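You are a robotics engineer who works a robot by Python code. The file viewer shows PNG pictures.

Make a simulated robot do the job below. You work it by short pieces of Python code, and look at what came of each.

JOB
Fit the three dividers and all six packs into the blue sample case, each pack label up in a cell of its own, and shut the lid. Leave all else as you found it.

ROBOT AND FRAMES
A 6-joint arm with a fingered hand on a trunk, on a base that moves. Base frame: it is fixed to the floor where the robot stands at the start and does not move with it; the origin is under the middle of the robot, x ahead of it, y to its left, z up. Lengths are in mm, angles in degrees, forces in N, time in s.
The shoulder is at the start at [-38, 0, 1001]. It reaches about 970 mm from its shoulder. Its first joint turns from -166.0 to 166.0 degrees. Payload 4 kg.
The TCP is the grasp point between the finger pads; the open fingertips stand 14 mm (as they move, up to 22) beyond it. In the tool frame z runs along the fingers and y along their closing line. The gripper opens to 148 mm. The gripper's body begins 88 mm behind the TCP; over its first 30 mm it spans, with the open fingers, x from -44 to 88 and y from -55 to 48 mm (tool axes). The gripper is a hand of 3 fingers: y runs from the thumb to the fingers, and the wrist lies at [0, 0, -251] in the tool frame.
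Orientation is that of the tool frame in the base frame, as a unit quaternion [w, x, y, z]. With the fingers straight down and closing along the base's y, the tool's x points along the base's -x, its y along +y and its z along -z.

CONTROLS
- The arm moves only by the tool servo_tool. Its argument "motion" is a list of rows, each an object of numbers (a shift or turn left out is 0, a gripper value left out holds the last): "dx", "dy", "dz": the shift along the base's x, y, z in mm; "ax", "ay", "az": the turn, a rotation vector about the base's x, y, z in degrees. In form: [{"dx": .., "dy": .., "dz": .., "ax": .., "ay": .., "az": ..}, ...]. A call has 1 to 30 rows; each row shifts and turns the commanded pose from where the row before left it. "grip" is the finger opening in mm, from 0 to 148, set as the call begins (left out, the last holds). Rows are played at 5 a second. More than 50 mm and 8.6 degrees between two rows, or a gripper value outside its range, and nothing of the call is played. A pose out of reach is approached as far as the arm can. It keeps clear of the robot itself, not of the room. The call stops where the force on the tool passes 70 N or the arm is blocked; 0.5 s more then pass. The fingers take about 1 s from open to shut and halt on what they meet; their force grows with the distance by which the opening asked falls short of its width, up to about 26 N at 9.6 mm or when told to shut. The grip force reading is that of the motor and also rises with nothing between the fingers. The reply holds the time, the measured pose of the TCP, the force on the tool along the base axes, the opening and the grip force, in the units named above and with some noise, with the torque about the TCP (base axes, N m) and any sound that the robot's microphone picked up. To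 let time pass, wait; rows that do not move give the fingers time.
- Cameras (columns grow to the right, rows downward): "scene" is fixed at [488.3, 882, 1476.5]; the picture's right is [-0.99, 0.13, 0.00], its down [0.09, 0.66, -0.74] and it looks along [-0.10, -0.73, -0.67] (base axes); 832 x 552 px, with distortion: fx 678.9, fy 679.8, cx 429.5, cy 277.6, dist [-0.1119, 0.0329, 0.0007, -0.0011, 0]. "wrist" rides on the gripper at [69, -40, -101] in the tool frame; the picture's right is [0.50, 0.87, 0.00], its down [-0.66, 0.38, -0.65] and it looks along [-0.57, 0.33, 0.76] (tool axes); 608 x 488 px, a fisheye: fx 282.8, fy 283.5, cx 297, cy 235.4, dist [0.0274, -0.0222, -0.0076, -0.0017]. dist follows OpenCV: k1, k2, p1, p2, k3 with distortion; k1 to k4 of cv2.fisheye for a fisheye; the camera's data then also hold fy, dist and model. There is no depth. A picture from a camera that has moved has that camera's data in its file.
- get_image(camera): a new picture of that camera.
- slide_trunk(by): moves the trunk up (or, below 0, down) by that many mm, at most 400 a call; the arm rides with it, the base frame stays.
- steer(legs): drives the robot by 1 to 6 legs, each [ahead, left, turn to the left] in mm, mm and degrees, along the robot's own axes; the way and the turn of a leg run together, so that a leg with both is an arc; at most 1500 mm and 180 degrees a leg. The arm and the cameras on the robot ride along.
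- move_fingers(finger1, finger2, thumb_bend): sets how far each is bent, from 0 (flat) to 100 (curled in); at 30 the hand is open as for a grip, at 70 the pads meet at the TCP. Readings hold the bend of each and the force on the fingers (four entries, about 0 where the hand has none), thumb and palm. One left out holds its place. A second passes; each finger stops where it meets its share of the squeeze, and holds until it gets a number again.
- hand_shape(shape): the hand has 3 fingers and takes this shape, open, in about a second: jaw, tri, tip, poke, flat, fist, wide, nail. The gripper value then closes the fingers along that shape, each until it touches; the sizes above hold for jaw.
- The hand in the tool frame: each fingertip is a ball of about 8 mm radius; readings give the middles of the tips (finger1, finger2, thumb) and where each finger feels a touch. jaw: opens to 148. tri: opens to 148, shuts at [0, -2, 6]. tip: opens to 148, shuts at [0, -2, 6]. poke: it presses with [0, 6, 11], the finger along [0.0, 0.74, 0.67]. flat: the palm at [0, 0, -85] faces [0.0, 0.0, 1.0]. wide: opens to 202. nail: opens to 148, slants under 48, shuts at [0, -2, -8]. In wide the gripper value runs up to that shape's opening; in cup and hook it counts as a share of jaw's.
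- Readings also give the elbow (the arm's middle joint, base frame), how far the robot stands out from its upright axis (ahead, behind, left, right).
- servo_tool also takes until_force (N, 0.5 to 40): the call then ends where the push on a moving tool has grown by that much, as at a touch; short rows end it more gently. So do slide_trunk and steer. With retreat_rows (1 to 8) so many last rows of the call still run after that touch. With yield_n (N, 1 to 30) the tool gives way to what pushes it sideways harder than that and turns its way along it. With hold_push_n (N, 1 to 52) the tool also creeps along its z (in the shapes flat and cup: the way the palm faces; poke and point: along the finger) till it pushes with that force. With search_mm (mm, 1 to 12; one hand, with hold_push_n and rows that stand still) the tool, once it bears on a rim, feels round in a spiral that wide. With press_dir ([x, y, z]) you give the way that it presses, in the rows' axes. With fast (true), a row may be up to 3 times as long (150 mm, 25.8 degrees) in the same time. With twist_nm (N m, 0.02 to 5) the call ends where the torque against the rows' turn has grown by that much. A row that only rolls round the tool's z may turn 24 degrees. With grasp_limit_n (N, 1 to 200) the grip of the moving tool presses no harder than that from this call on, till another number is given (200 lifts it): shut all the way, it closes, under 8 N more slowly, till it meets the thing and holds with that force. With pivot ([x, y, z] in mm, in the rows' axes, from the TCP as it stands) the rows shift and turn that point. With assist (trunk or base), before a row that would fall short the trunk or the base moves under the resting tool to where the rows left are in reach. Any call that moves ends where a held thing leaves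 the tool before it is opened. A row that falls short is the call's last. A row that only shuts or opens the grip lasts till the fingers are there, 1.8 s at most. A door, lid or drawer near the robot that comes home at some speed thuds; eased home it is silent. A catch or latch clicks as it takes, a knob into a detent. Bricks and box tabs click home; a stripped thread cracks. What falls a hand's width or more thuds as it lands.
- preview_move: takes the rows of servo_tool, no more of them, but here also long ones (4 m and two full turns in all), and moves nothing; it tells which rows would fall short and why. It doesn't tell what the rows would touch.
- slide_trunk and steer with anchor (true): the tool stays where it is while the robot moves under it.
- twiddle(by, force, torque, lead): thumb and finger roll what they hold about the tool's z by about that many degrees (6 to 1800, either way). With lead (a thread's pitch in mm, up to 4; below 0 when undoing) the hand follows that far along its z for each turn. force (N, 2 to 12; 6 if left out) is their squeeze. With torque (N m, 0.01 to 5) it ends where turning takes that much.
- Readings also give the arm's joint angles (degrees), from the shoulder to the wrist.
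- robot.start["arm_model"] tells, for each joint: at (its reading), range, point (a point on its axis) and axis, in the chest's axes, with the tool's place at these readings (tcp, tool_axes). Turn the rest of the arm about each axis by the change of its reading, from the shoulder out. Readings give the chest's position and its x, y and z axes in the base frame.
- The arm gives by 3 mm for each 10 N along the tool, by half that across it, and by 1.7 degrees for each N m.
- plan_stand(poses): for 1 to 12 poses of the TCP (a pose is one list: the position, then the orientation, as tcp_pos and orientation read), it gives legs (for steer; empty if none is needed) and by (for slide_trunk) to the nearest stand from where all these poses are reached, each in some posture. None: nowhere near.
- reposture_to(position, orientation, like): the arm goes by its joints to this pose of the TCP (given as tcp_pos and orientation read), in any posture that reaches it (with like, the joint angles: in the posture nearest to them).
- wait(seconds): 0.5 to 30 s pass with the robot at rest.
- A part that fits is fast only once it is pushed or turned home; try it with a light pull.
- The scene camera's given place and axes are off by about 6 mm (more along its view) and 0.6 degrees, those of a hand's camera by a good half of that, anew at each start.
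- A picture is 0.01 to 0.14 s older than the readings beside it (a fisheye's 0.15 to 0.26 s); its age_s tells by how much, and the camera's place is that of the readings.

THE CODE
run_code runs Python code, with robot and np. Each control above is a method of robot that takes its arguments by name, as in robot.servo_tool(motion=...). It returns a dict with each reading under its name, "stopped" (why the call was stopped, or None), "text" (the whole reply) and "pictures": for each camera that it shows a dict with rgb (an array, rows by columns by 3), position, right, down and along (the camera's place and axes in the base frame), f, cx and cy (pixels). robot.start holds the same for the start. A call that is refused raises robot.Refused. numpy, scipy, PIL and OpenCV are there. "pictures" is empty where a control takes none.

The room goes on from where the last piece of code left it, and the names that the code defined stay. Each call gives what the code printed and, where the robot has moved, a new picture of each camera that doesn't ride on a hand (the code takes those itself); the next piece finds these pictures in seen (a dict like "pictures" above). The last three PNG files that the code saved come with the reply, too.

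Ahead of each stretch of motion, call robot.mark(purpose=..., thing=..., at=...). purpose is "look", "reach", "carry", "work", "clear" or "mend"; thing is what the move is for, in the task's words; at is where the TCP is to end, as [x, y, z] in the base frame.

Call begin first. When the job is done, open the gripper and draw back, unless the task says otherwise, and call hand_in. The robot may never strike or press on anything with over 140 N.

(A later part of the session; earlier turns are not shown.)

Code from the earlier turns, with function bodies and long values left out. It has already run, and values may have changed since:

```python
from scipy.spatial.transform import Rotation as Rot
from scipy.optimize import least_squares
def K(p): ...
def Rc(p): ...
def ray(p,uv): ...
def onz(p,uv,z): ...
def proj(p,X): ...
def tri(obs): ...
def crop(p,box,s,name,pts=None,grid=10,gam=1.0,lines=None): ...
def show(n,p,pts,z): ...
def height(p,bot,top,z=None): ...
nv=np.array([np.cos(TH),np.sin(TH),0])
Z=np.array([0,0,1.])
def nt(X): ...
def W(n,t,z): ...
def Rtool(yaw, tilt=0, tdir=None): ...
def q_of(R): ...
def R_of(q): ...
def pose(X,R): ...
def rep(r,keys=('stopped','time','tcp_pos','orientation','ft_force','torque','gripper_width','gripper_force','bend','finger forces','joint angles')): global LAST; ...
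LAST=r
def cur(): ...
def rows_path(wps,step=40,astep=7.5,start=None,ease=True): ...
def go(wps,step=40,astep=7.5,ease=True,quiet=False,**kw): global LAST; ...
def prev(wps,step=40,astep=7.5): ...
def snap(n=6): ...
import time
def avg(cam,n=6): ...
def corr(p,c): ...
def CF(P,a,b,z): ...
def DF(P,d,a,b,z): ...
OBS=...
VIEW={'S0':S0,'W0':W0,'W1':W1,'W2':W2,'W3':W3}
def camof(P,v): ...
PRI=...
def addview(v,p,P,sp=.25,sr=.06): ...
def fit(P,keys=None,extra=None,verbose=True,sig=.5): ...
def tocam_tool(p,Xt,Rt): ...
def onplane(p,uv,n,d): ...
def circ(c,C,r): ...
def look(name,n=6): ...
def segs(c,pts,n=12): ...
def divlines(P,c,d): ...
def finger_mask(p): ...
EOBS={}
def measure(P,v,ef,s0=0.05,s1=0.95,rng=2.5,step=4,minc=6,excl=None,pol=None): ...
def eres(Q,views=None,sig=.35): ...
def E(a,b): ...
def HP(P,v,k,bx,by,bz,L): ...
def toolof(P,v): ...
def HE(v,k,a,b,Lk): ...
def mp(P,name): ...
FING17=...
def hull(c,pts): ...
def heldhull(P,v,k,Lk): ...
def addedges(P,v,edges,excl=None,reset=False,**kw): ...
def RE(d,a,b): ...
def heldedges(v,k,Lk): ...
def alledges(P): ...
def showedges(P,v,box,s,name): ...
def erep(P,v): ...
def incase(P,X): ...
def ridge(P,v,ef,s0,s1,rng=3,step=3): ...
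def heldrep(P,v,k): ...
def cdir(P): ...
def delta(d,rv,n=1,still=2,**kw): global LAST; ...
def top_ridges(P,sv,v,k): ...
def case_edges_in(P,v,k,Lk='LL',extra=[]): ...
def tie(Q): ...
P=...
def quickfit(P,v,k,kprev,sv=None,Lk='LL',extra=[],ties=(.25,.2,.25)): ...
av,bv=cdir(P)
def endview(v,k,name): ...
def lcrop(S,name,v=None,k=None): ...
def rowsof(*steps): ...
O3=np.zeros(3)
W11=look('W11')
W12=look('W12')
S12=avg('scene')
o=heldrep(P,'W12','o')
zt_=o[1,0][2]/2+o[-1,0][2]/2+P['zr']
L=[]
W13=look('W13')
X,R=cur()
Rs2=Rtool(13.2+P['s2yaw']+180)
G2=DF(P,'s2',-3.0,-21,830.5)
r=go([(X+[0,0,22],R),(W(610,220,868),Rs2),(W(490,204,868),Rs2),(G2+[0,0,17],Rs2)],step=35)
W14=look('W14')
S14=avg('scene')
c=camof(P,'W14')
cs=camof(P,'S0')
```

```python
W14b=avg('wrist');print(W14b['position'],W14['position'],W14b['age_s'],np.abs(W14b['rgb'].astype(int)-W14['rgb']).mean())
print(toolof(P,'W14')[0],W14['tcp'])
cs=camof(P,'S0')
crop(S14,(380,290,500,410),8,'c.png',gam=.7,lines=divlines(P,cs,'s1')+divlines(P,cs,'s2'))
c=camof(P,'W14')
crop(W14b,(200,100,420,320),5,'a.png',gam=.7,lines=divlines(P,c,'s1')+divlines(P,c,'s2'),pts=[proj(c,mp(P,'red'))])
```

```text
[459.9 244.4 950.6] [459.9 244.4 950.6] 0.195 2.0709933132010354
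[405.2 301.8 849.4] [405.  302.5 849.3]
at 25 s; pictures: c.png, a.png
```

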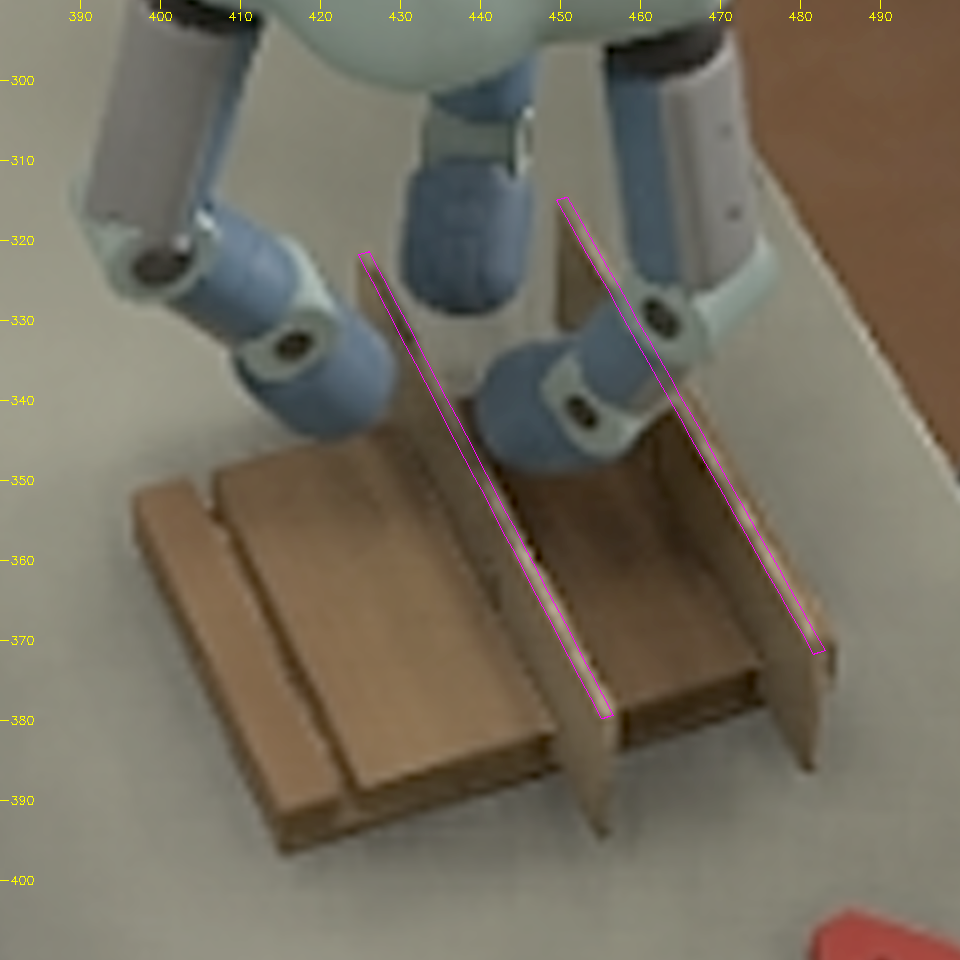

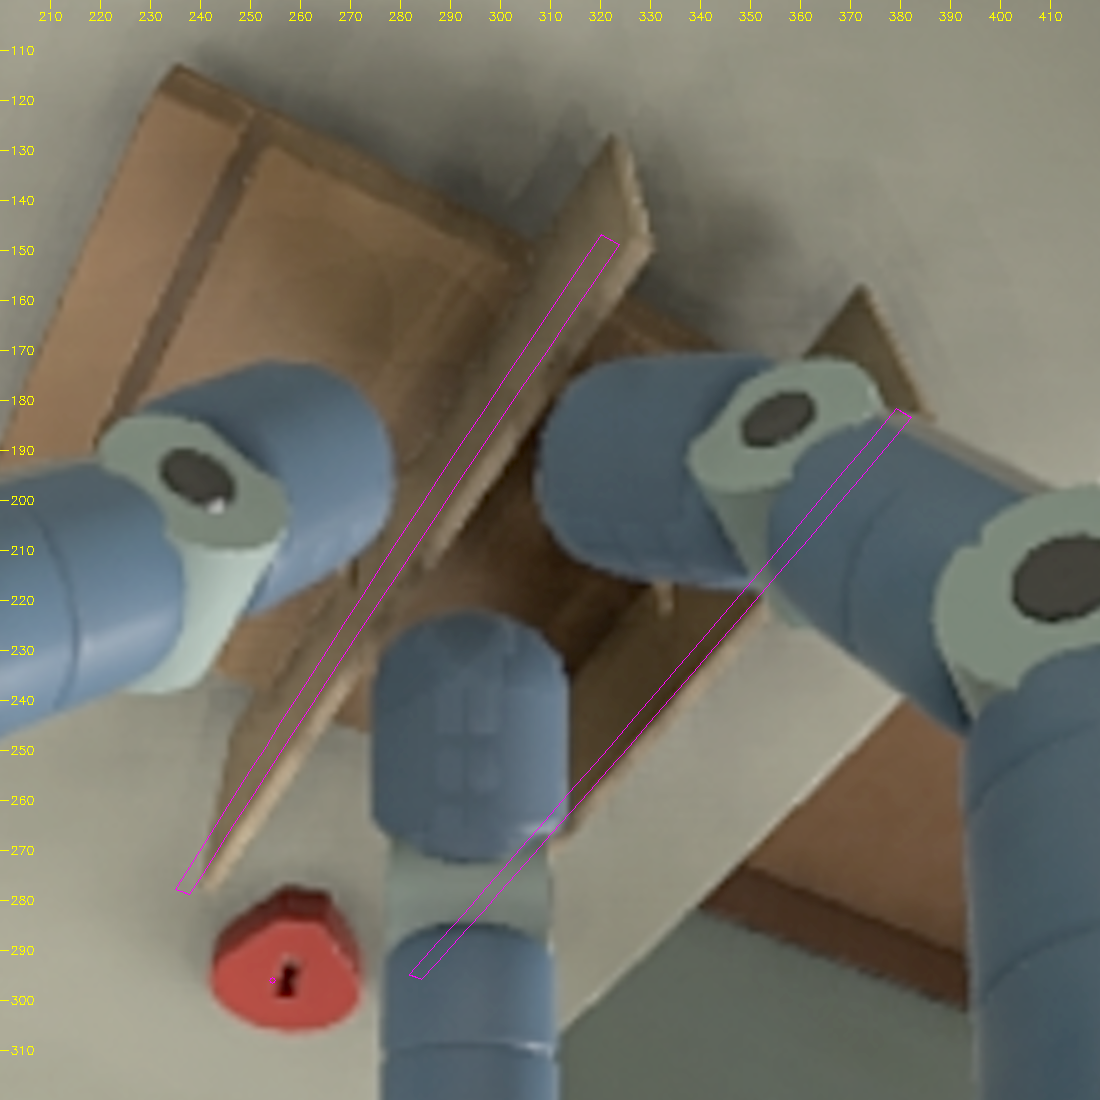

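```python
def loosen(v,sp=2,sr=.3):
    for i in range(6): PRI[f'{v}d{i}']=(0,sp if i<3 else sr)
def posefit(P,v,keys=None,edges=None,iters=2,sig=.5,extra_views=[]):
    keys=[f'{v}d{i}' for i in range(6)]+(keys or [])
    def solve():
        def res(x):
            Q=dict(P);Q.update(zip(keys,x));o=[eres(Q,[v]+extra_views),[(Q[q]-PRI[q][0])/PRI[q][1] for q in keys if q in PRI]]
            for vv in [v]+extra_views:
                if OBS.get(vv):
                    ob=OBS[vv];o.append(((proj(camof(Q,vv),np.array([mp(Q,n) for n in ob]))-np.array(list(ob.values())))/sig).ravel())
            return np.concatenate(o)
        r=least_squares(res,[P[q] for q in keys],loss='soft_l1',f_scale=1.5);P.update(zip(keys,r.x));return r
    if OBS.get(v): EOBS[v]=[];r=solve()
    if edges:
        for it in range(iters): edges(P);r=solve()
    print({q:round(float(P[q]),2) for q in keys},'rms',np.sqrt(np.mean(r.fun**2)).round(2))
loosen('W14')
OBS['W14']={'s2_t-':(328.7,148),'s2_b-':(323.3,127.3),'s2_t+':(241.5,277.3),'s1_b-':(372.5,157.3),'s1_t-':(385.5,183),'red':(257.3,295.7)}
posefit(P,'W14')
X,R=toolof(P,'W14');print(X,W14['tcp'],nt(X))
for b in(-51.6,-21,51.6): print(R.T@(DF(P,'s2',0,b,P['dz1'])-X))
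c=camof(P,'W14')
crop(W14b,(200,100,420,320),5,'a.png',gam=.7,lines=divlines(P,c,'s1')+divlines(P,c,'s2'),pts=[proj(c,mp(P,'red'))])
print('s2 notch',nt(onplane(c,(270,217),nv,P['s2n']+1)),'s1 notch',nt(onplane(c,(333,222),nv,P['s1n']+1)))
```

```text
{'W14d0': -3.33, 'W14d1': 0.47, 'W14d2': -1.37, 'W14d3': 0.04, 'W14d4': 0.13, 'W14d5': -0.06} rms 0.64
[407.8 303.5 850.7] [405.  302.5 849.3] [466.3 202.4 850.7]
[32.2  0.5 21.8]
[ 1.6  0.4 21.7]
[-71.    0.2  21.7]
s2 notch [466.8 230.1 813.4] s1 notch [431.8 213.5 813.6]
at 25 s; pictures: a.png
```

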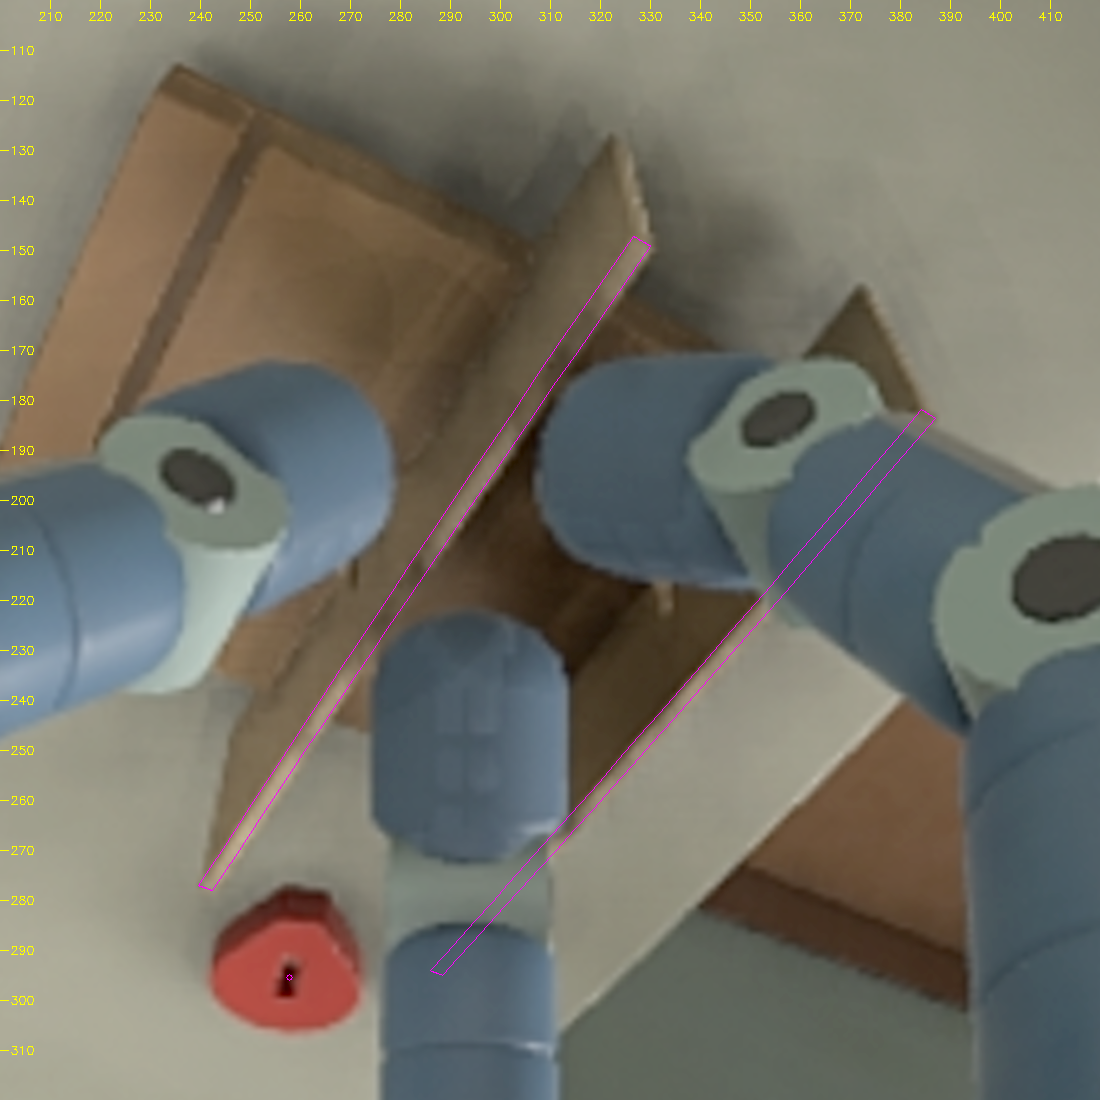

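```python
r=robot.wait(seconds=0.5);rep(r)
W15=look('W15');c=camof(P,'W15')
crop(W15,(200,100,420,320),5,'a.png',gam=.7,lines=divlines(P,c,'s1')+divlines(P,c,'s2'),pts=[proj(c,mp(P,'red'))])
print(np.abs(W15['rgb'].astype(int)-W14['rgb']).mean(),toolof(P,'W15')[0])
```

```text
{'stopped': None, 'time': 25.7, 'tcp_pos': [405.3, 302.6, 849.4], 'orientation': [-0.003, 0.787, -0.616, 0.002], 'ft_force': [-1.2, -0.3, -0.1], 'torque': [-0.01, 0.0, 0.01], 'gripper_width': 18.7, 'gripper_force': 0.0, 'bend': [65.0, 65.0, 65.0], 'finger forces': [0.1, 0.0, 0.0, 0.0, 0.1, 0.1], 'joint angles': [-23.8, -4.0, 0.0, 140.5, -8.4, 33.1, -150.2]}
  nt [463.7 202.1 849.4]
2.863420558311763 [405.5 301.9 849.6]
at 26 s; pictures: scene, a.png
```

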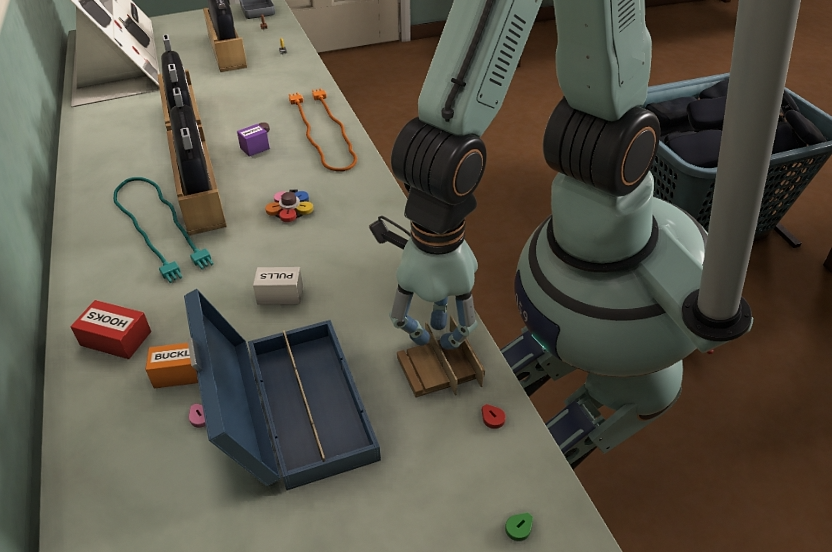

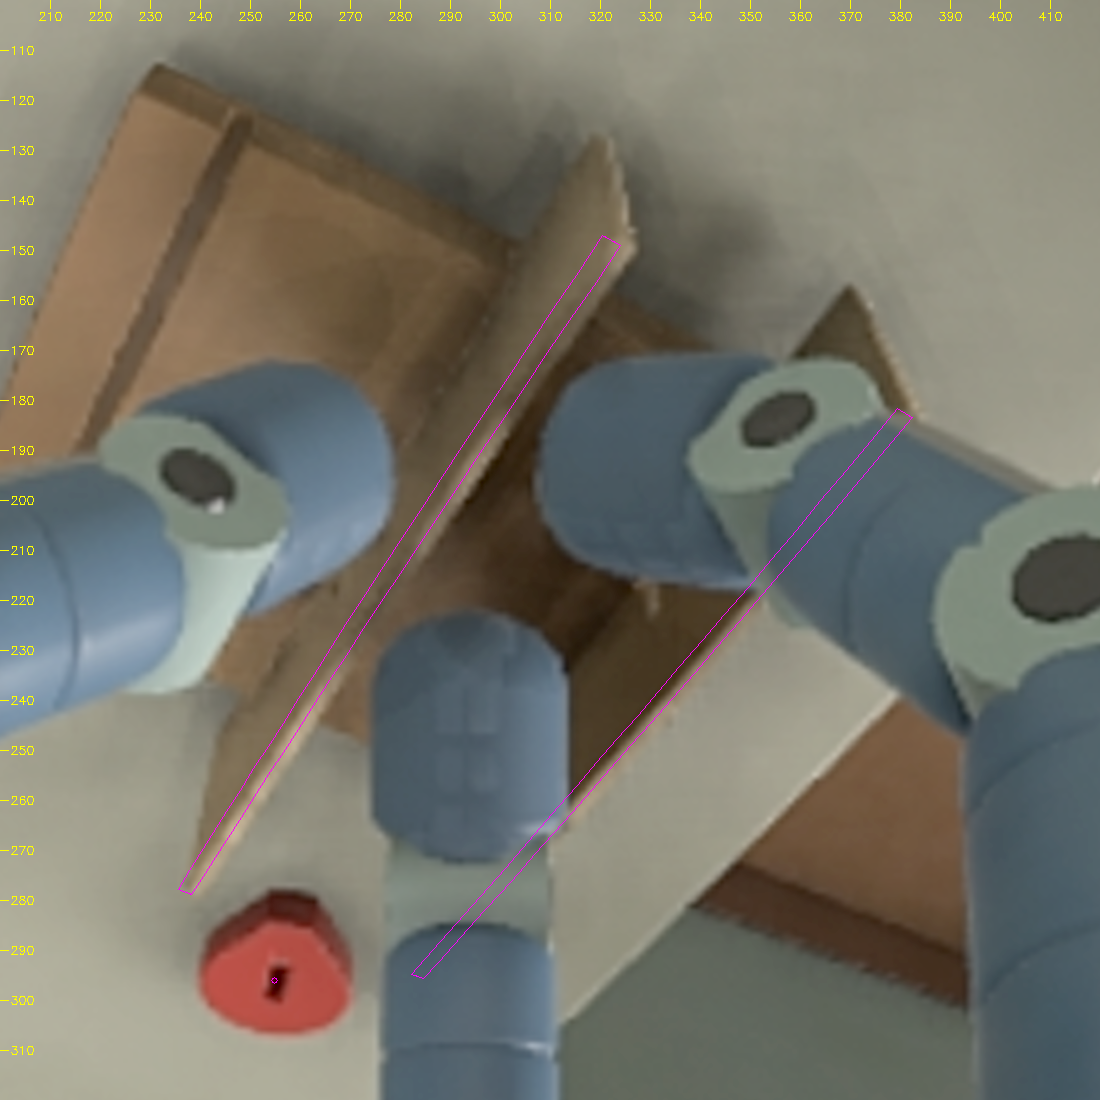

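```python
for v in('W1','W2','W3','W4','W6','W14'): loosen(v,1.8,.35)
loosen('W0',2,.15)
for v in('W5','W7','W8','W9','W10','W12','W13','W15'): loosen(v,.5,.1)
P.update(Ea=0,Eb=0,Ew=0,Ez=829.3,Er=0);PRI.update(Ea=(0,.4),Eb=(0,.7),Ew=(0,.2),Er=(0,1))
def LF(P,sa,sb,top):
    b=sb*P['LL']/2;H=P['dz1']-P['dz0']
    return CF(P,P['ga']+P['Ea']+sa*P['dth']/2-np.radians(P['Ew'])*b+(0 if top else np.radians(P['Er'])*H),P['Eb']+b,P['Ez'] if top else P['Ez']-H)
def LE(a,b):
    f=lambda P:(LF(P,*a),LF(P,*b));f.nm=f'LE{a}{b}';return f
def longhull(P,v): return hull(camof(P,v),[LF(P,a,b,t) for a in(-1,1) for b in(-1,1) for t in(0,1)])
CASE_R=[E('it_FR','it_BR'),E('ot_FR','ot_BR'),E('it_FR','it_FL'),E('ot_FR','ot_FL'),E('ib_FR','ib_FL'),E('it_FL','it_BL'),E('ot_FL','ot_BL'),E('ib_FL','ib_BL')]
def e13(P):
    addedges(P,'W13',CASE_R+[(E('ib_FR','ib_BR'),.65,.95)],FING17+[longhull(P,'W13')],reset=True,rng=1.8)
    addedges(P,'W13',[LE((1,-1,1),(1,1,1)),LE((-1,-1,1),(-1,1,1)),(LE((1,-1,0),(1,1,0)),.03,.97)],FING17,rng=2,minc=4)
def e15(P):
    addedges(P,'W15',[RE('s2',(-1,-1,1),(-1,1,1)),(RE('s2',(1,-1,1),(1,1,1)),.65,.97),(RE('s2',(1,-1,0),(1,1,0)),.02,.12),(RE('s2',(-1,-1,0),(-1,-1,1)),.15,.85),(RE('s2',(1,1,0),(1,1,1)),.15,.85),RE('s1',(-1,-1,1),(-1,1,1)),(RE('s1',(-1,-1,0),(-1,-1,1)),.15,.85),(RE('s1',(1,-1,0),(1,1,0)),.02,.12)],FING17,reset=True,rng=1.8)
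OBS['W15']={'s2_t-':(325.5,148),'s2_b-':(320.5,127.5),'s2_t+':(238.8,277.7),'s1_b-':(370,157.3),'red':(255.2,296.5)}
OBS['W13']={'it_FR':(509,112.5),'ot_FR':(522,111),'ib_FR':(483.5,98.5),'g_1B':(234.5,102.7),'g_2F':(329,306),'gc_R_1_0_t':(421,20.3),'gc_R_1_1_t':(425,16)}
del OBS['W13']['ot_FR']
posefit(P,'W15',edges=e15);posefit(P,'W13',keys=['Ea','Eb','Ew','Ez','Er'],edges=e13,iters=3)
for k in 'hjl':
    for a,s in zip('xyzrpw',(2,1,3,2,4,1)): PRI[k+a]=({'y':-2,'z':1}.get(a,0),s)
def contact(Q):
    z=lambda v,k,bx:HP(Q,v,k,bx,0,1,Q['LL'])[2]-Q['zr']
    return np.r_[eres(Q),(Q['jx']-Q['hx'])/.2,(Q['jy']-Q['hy'])/.15,(Q['jz']-Q['hz'])/.15,(Q['lz']-Q['hz'])/.3,(Q['ly']-Q['hy'])/.15,z('W7','j',1)/.3,z('W9','l',-1)/.3,(Q['Ez']-(Q['dz1']-Q['dz0'])-Q['zf'])/.3]
for v in('W8','W10','W11','W12','S8','S10','S11','S12'): EOBS.pop(v,None)
OBS.pop('W14')
act=set(OBS)|set(EOBS)
skip=[k+a for k in 'kmno' for a in 'xyzrpw']
keys=[k for k in P if k not in skip and not(k[0]=='W' and k[-2]=='d' and k[:-2] not in act)]
t0=time.time();P=fit(P,keys,extra=contact);print(time.time()-t0)
erep(P,'W13');erep(P,'W15');erep(P,'W7');erep(P,'W5')
heldrep(P,'W7','j');heldrep(P,'W9','l')
X,R=toolof(P,'W15');print(X,W15['tcp'],nt(X))
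for b in(-51.6,-21,51.6): print(R.T@(DF(P,'s2',0,b,P['dz1'])-X))
showedges(P,'W13',(190,0,530,350),3.4,'c.png')
```

```text
{'W15d0': -1.66, 'W15d1': -0.1, 'W15d2': -0.28, 'W15d3': 0.04, 'W15d4': 0.17, 'W15d5': 0.03} rms 0.99
{'W13d0': -0.21, 'W13d1': 0.05, 'W13d2': -0.42, 'W13d3': -0.09, 'W13d4': -0.02, 'W13d5': 0.02, 'Ea': 0.03, 'Eb': -0.0, 'Ew': -0.07, 'Ez': 831.0, 'Er': 0.42} rms 0.36
cn=634.92(0.37) ct=223.60(0.37) cyaw=0.76(0.16) Li=199.19(0.56) Wi=98.43(0.32) tw=5.63(0.03) zr=823.85(1.54) zt=795.41(1.55) zf=800.16(1.55) ga=8.10(0.13) gb1=-34.23(0.20) gb2=52.23(0.25) gd=2.66(0.13) ryaw=0.74(0.16) Ln=500.07(0.33) Lt=222.18(0.37) LL=203.19(0.67) s1n=430.00(0.44) s1t=221.27(0.42) s2n=465.03(0.37) s2t=221.31(0.38) sL=103.61(0.40) dz1=828.92(1.55) dz0=798.85(1.57) dth=1.96(0.02) nb1=-51.68(0.57) nb2=34.59(0.36) s1yaw=0.67(0.17) s2yaw=0.65(0.17) w0=2.06(0.43) w1=-0.71(1.02) w2=0.72(1.20) w3=0.07(0.07) w4=-0.05(0.11) w5=0.14(0.13) s0=0.19(1.92) s1=4.69(1.96) s2=2.63(2.41) s3=-0.37(0.11) s4=-0.28(0.14) s5=-0.49(0.13) redx=350.43(0.58) redy=408.93(0.58) redz=802.81(1.62) greenx=347.52(0.81) greeny=552.75(0.83) greenz=802.93(1.70) hx=1.29(0.38) hy=-1.72(0.30) hz=0.31(1.50) hr=-0.74(0.17) hp=-0.42(0.18) hw=0.29(0.17) gw=3.02(0.16) jx=1.34(0.38) jy=-1.65(0.30) jz=0.34(1.50) jr=-0.66(0.17) jp=0.05(0.16) jw=0.46(0.16) lx=2.01(0.46) ly=-1.73(0.30) lz=0.21(1.51) lr=-0.74(0.18) lp=-3.37(0.24) lw=0.35(0.18) Ea=-0.22(0.17) Eb=0.00(0.70) Ew=-0.06(0.06) Ez=830.27(1.57) Er=0.36(0.20)
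S0 rms 0.59 {'ib_FR': 1.2, 'L_n1': 1.5} 
W3 rms 0.77 {'it_BL': 1.0, 's1_t+': 1.6, 's1_b+_f': 1.2} [np.float64(0.06), np.float64(-0.36), np.float64(-0.07), np.float64(0.04), np.float64(-0.2), np.float64(-0.19)]
W2 rms 0.57 {} [np.float64(0.86), np.float64(-0.81), np.float64(0.59), np.float64(-0.13), np.float64(-0.26), np.float64(0.03)]
W1 rms 0.53 {'L_n1': 1.4} [np.float64(1.89), np.float64(0.31), np.float64(-1.45), np.float64(0.1), np.float64(-0.24), np.float64(0.18)]
W0 rms 0.63 {'ot_FL': 1.4} [np.float64(0.3), np.float64(-0.96), np.float64(-2.61), np.float64(0.0), np.float64(0.04), np.float64(0.1)]
W6 rms 0.56 {} [np.float64(0.13), np.float64(-0.12), np.float64(0.29), np.float64(-0.06), np.float64(0.15), np.float64(0.09)]
S6 rms 0.14 {} 
W7 rms 0.65 {'ib_FR': 1.2, 'H:W7:j:LL:(1,-1,1)': 1.0} [np.float64(0.42), np.float64(-0.06), np.float64(0.39), np.float64(0.02), np.float64(0.06), np.float64(0.06)]
W15 rms 0.55 {} [np.float64(-0.34), np.float64(-0.23), np.float64(-0.05), np.float64(0.04), np.float64(0.07), np.float64(0.02)]
W13 rms 0.76 {} [np.float64(0.28), np.float64(0.1), np.float64(-0.07), np.float64(-0.08), np.float64(-0.01), np.float64(0.03)]
57.30070614814758
   W13 it_FR-it_BR 31 -0.08 +- 0.11
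   W13 ot_FR-ot_BR 35 -0.19 +- 0.32
   W13 it_FR-it_FL 47 0.17 +- 0.19
   W13 ot_FR-ot_FL 46 -0.12 +- 0.27
   W13 ib_FR-ib_FL 30 -0.10 +- 0.14
   W13 it_FL-it_BL 17 -0.11 +- 0.09
   W13 ot_FL-ot_BL 18 0.09 +- 0.06
   W13 ib_FL-ib_BL 15 0.06 +- 0.09
   W13 ib_FR-ib_BR 5 0.29 +- 0.03
   W13 LE(1, -1, 1)(1, 1, 1) 69 -0.00 +- 0.13
   W13 LE(-1, -1, 1)(-1, 1, 1) 64 0.05 +- 0.21
   W13 LE(1, -1, 0)(1, 1, 0) 29 -0.01 +- 0.08
   W15 s2(-1, -1, 1)(-1, 1, 1) 24 0.03 +- 0.13
   W15 s2(1, -1, 1)(1, 1, 1) 10 0.13 +- 0.10
   W15 s2(-1, -1, 0)(-1, -1, 1) 4 0.27 +- 0.81
   W15 s2(1, 1, 0)(1, 1, 1) 5 -0.29 +- 0.07
   W15 s1(-1, -1, 0)(-1, -1, 1) 3 -0.42 +- 0.33
   W15 s1(1, -1, 0)(1, 1, 0) 3 0.03 +- 0.02
   W7 it_FR-it_BR 27 -0.00 +- 0.08
   W7 ot_FR-ot_BR 26 -0.04 +- 0.07
   W7 it_FR-it_FL 38 0.22 +- 0.12
   W7 ot_FR-ot_FL 42 -0.15 +- 0.24
   W7 ib_FR-ib_FL 30 -0.03 +- 0.09
   W7 it_FL-it_BL 10 -0.08 +- 0.09
   W7 ot_FL-ot_BL 11 0.13 +- 0.08
   W7 ib_FL-ib_BL 4 0.03 +- 0.06
   W7 j(-1, 1, 0)(1, 1, 0) 54 -0.07 +- 0.19
   W7 j(-1, -1, 0)(1, -1, 0) 62 -0.07 +- 0.23
   W7 j(-1, -1, 1)(1, -1, 1) 47 -0.06 +- 0.06
   W7 j(1, -1, 0)(1, -1, 1) 4 -0.23 +- 0.11
   W7 j(-1, -1, 0)(-1, -1, 1) 7 0.05 +- 0.06
   W5 ob_FR-ob_FL 44 0.02 +- 0.04
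   W5 ob_FL-ot_FL 7 -0.01 +- 0.04
   W5 ot_FL-ot_BL 23 0.02 +- 0.06
   W5 ot_FR-ot_BR 15 0.00 +- 0.07
   W5 it_FR-it_BR 12 0.10 +- 0.11
   W5 it_FL-it_BL 20 0.01 +- 0.07
   W5 ib_FR-ib_BR 6 -0.03 +- 0.10
   W5 it_FR-it_FL 5 0.02 +- 0.08
   W5 s1(-1, -1, 1)(-1, 1, 1) 47 0.11 +- 0.08
   W5 s1(1, -1, 1)(1, 1, 1) 47 -0.03 +- 0.06
   W5 s1(1, 1, 0)(1, 1, 1) 5 -0.11 +- 0.20
   W5 s1(1, -1, 0)(1, 1, 0) 7 -0.14 +- 0.02
   W5 s2(-1, -1, 1)(-1, 1, 1) 30 -0.05 +- 0.07
   W5 s2(1, -1, 1)(1, 1, 1) 30 0.06 +- 0.09
1 0 [-0.64, -102.85, 30.27]
1 1 [-0.95, -102.56, 0.2]
-1 0 [0.99, 100.33, 32.19]
-1 1 [0.68, 100.62, 2.13]
1 0 [0.58, -101.59, 17.55]
1 1 [0.22, -99.71, -12.45]
-1 0 [0.19, 101.21, 30.27]
-1 1 [-0.17, 103.09, 0.26]
[405.8 301.8 849.4] [405.3 302.6 849.4] [464.  201.2 849.4]
[31.4 -1.2 20.5]
[ 0.8 -1.2 20.5]
[-71.8  -1.2  20.5]
at 26 s; pictures: c.png
```

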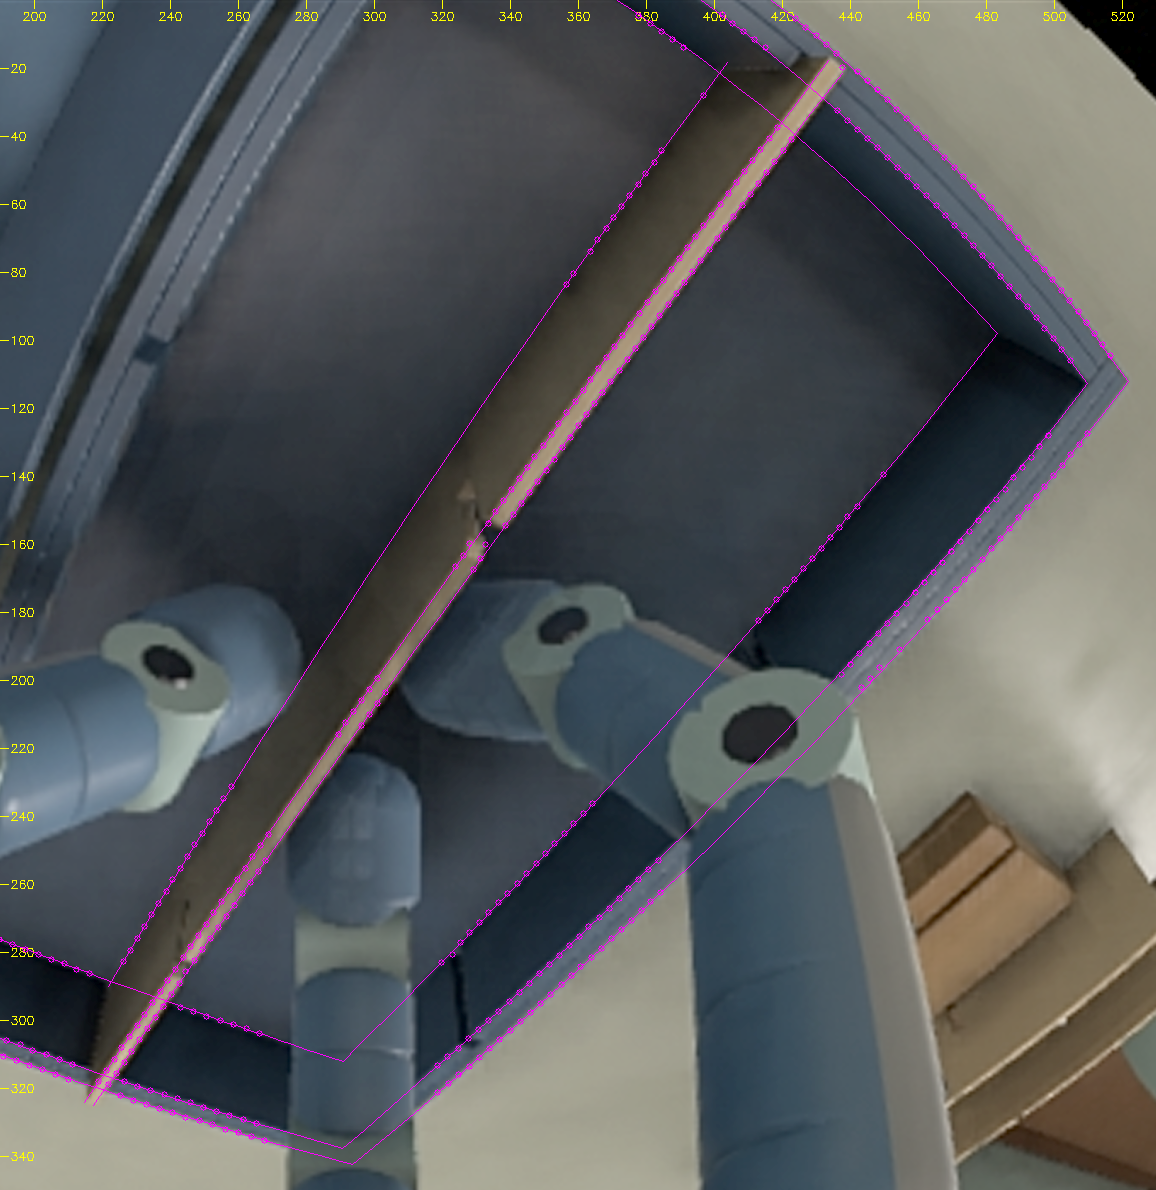

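```python
def rvec(Rto,Rfrom): return np.degrees(Rot.from_matrix(Rto@Rfrom.T).as_rotvec())
X,R=toolof(P,'W15')
G2=DF(P,'s2',-2.8,-21,829.7);Rs2=Rtool(13.2+P['s2yaw']+180)
d=G2-X;print(d,rvec(Rs2,R))
r=robot.servo_tool(motion=rowsof((d*[1,1,0]-5*Z,rvec(Rs2,R),1),((d[2]+5)*Z,O3,2)),until_force=6);rep(r)
if r['stopped'] is None:
    r=robot.servo_tool(motion=[{'dz':0}],grip=0);rep(r);print(r['fingertips'],r.get('touch'))
W16=look('W16');S16=avg('scene');c=camof(P,'W16')
crop(W16,(200,100,420,320),5,'a.png',gam=.7,lines=divlines(P,c,'s1')+divlines(P,c,'s2'))
crop(S16,(380,290,500,410),8,'c.png',gam=.7)
```

```text
[ -1.3  -1.2 -19.7] [-0.   0.2 -0. ]
{'stopped': None, 'time': 26.9, 'tcp_pos': [404.1, 298.9, 827.5], 'orientation': [-0.003, 0.787, -0.616, 0.002], 'ft_force': [0.9, -0.2, 0.3], 'torque': [0.02, -0.01, 0.01], 'gripper_width': 18.7, 'gripper_force': 0.0, 'bend': [65.0, 65.0, 65.0], 'finger forces': [0.0, 0.1, 0.0, 0.1, 0.0, 0.1], 'joint angles': [-23.2, -1.0, 0.0, 141.9, -9.3, 28.7, -149.6]}
  nt [461.7 198.7 827.5]
{'stopped': None, 'time': 28.0, 'tcp_pos': [403.9, 298.7, 827.8], 'orientation': [-0.003, 0.787, -0.616, 0.002], 'ft_force': [-0.6, 0.5, -0.4], 'torque': [0.0, 0.0, 0.01], 'gripper_width': 1.2, 'gripper_force': 25.7, 'bend': [70.0, 70.0, 69.0], 'finger forces': [0.0, 0.0, 0.0, 0.0, 4.7, 0.0], 'joint angles': [-23.2, -1.0, 0.0, 141.9, -9.3, 28.8, -149.6]}
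  nt [461.4 198.6 827.8]
[[5.6, 3.9, 5.6], [-6.7, 3.9, 6.0], [0.0, -11.8, 6.4]] [None, None, [-0.9, -4.9, 6.2]]
at 28 s; pictures: scene, a.png, c.png
```

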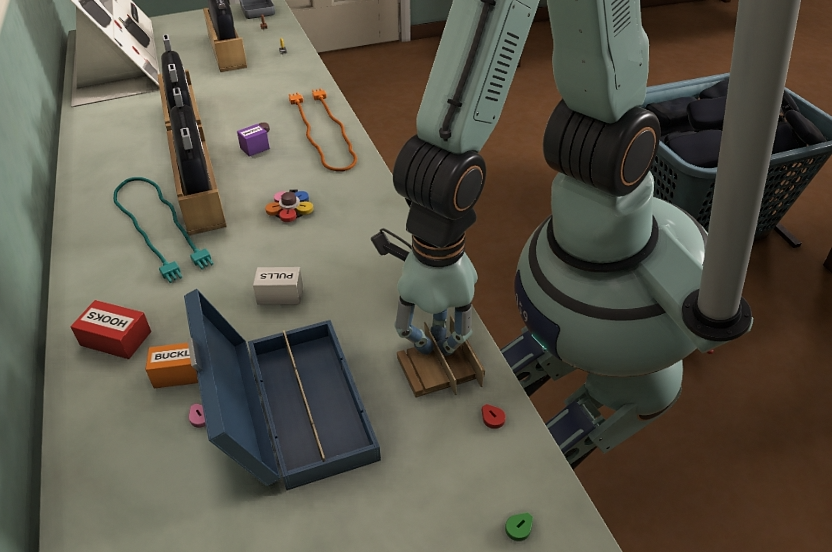

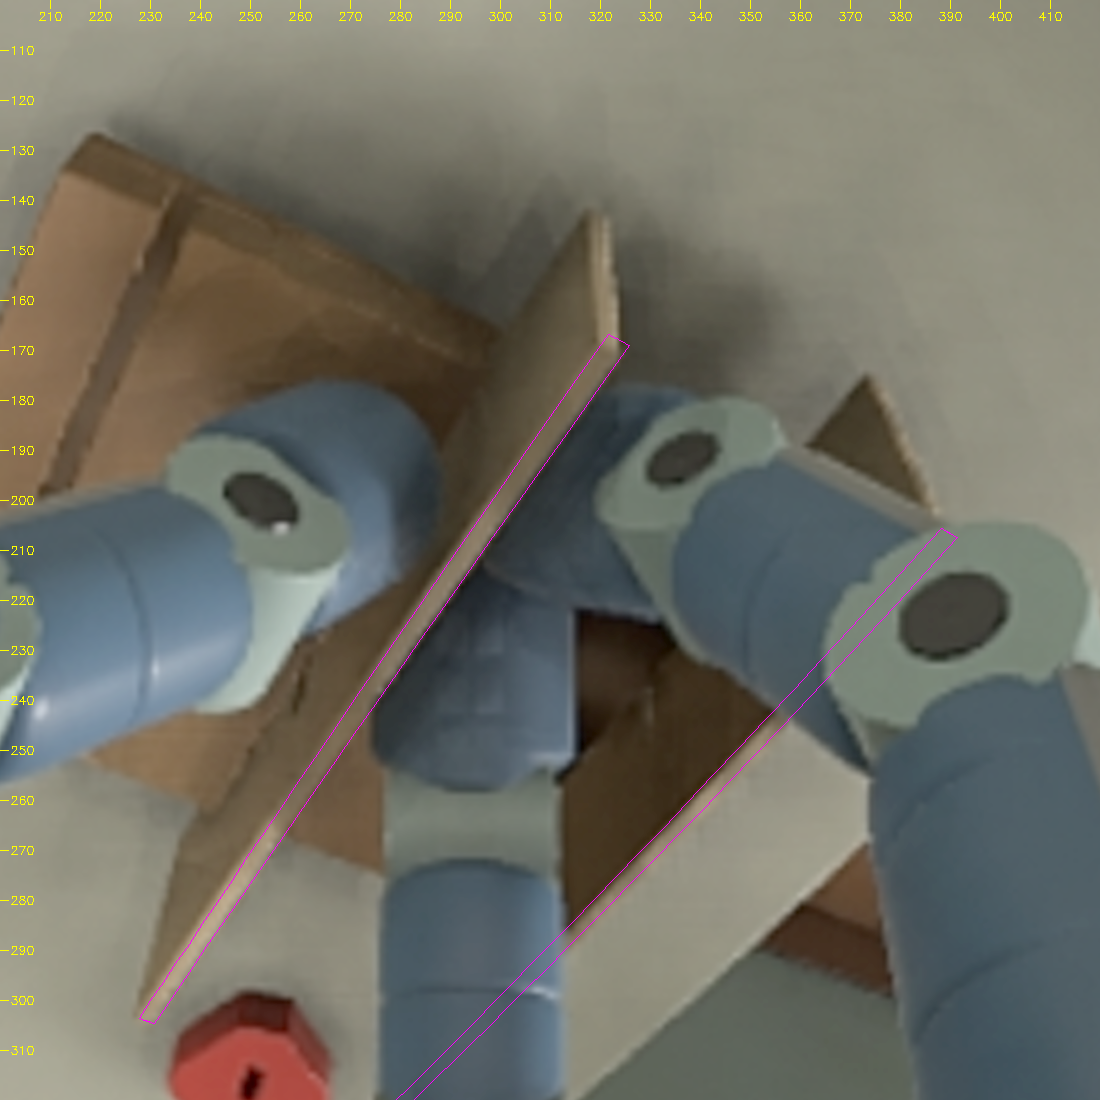

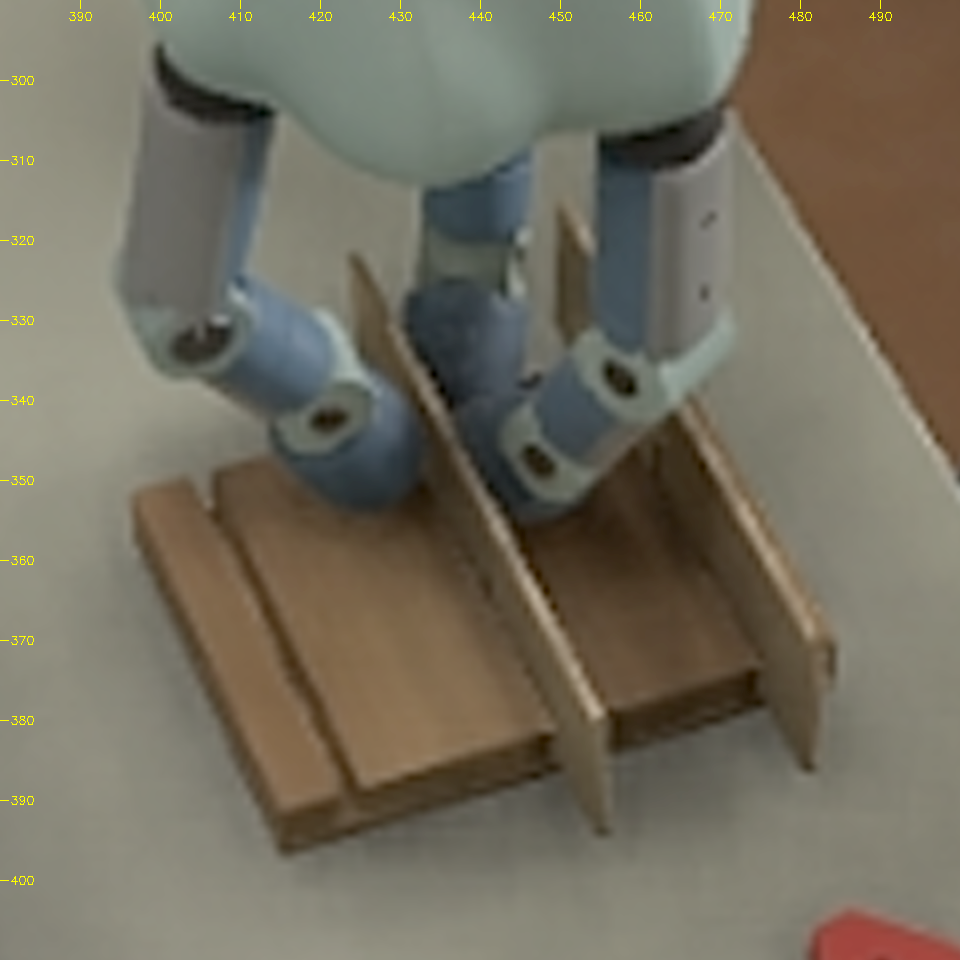

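```python
def go(wps,step=40,astep=7.5,ease=True,quiet=False,still=2,pre=0,**kw):
    global LAST
    rows=[{'dz':0}]*pre+rows_path(wps,step,astep,ease=ease)+[{'dz':0}]*still
    assert len(rows)<=30,len(rows)
    r=robot.servo_tool(motion=rows,**kw)
    LAST=r
    if not quiet:
        rep(r);X,R=cur();print('  rows',len(rows),'err',X-wps[-1][0],np.degrees(Rot.from_matrix(R@wps[-1][1].T).as_rotvec()).round(2))
    return r
X,R=cur();yawC=13.2+P['cyaw']
robot.mark(purpose='carry',thing='short divider',at=CF(P,-22.7,P['gb2']+1.7,829).tolist())
wps=[(X+[0,0,14],R),(X+[0,0,38],R),(W(510,225,876),Rtool(160)),(W(590,268,874),Rtool(112)),(CF(P,-22.7,P['gb2']+1.7,864),Rtool(yawC+90))]
r=go(wps,step=22,astep=8,pre=1)
print(r['fingertips'])
W17=look('W17');S17=avg('scene');VIEW['S17']=S17;loosen('W17',.8,.12)
crop(W17,(0,0,608,488),2,'a.png',gam=.7,grid=50)
crop(W17,(190,100,410,320),5.5,'b.png',gam=.6)
crop(S17,(250,340,400,490),7,'c.png',gam=.7)
```

```text
{'stopped': None, 'time': 31.8, 'tcp_pos': [532.6, 410.5, 864.7], 'orientation': [0.001, -0.123, 0.992, 0.007], 'ft_force': [0.5, -0.3, -0.2], 'torque': [0.0, 0.04, 0.03], 'gripper_width': 1.1, 'gripper_force': 25.5, 'bend': [71.0, 71.0, 69.0], 'finger forces': [0.1, 0.1, 0.0, 0.0, 23.6, 0.0], 'joint angles': [-25.1, 14.2, 0.0, 109.0, -6.0, 46.2, -61.9]}
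  nt [612.3 278.  864.7]
  rows 18 err [0.6 1.  0.7] [ 0.8 -0.   0.2]
[[5.3, 2.6, 5.4], [-4.3, 3.8, 4.9], [0.0, -8.5, 4.9]]
at 32 s; pictures: scene, a.png, b.png, c.png
```

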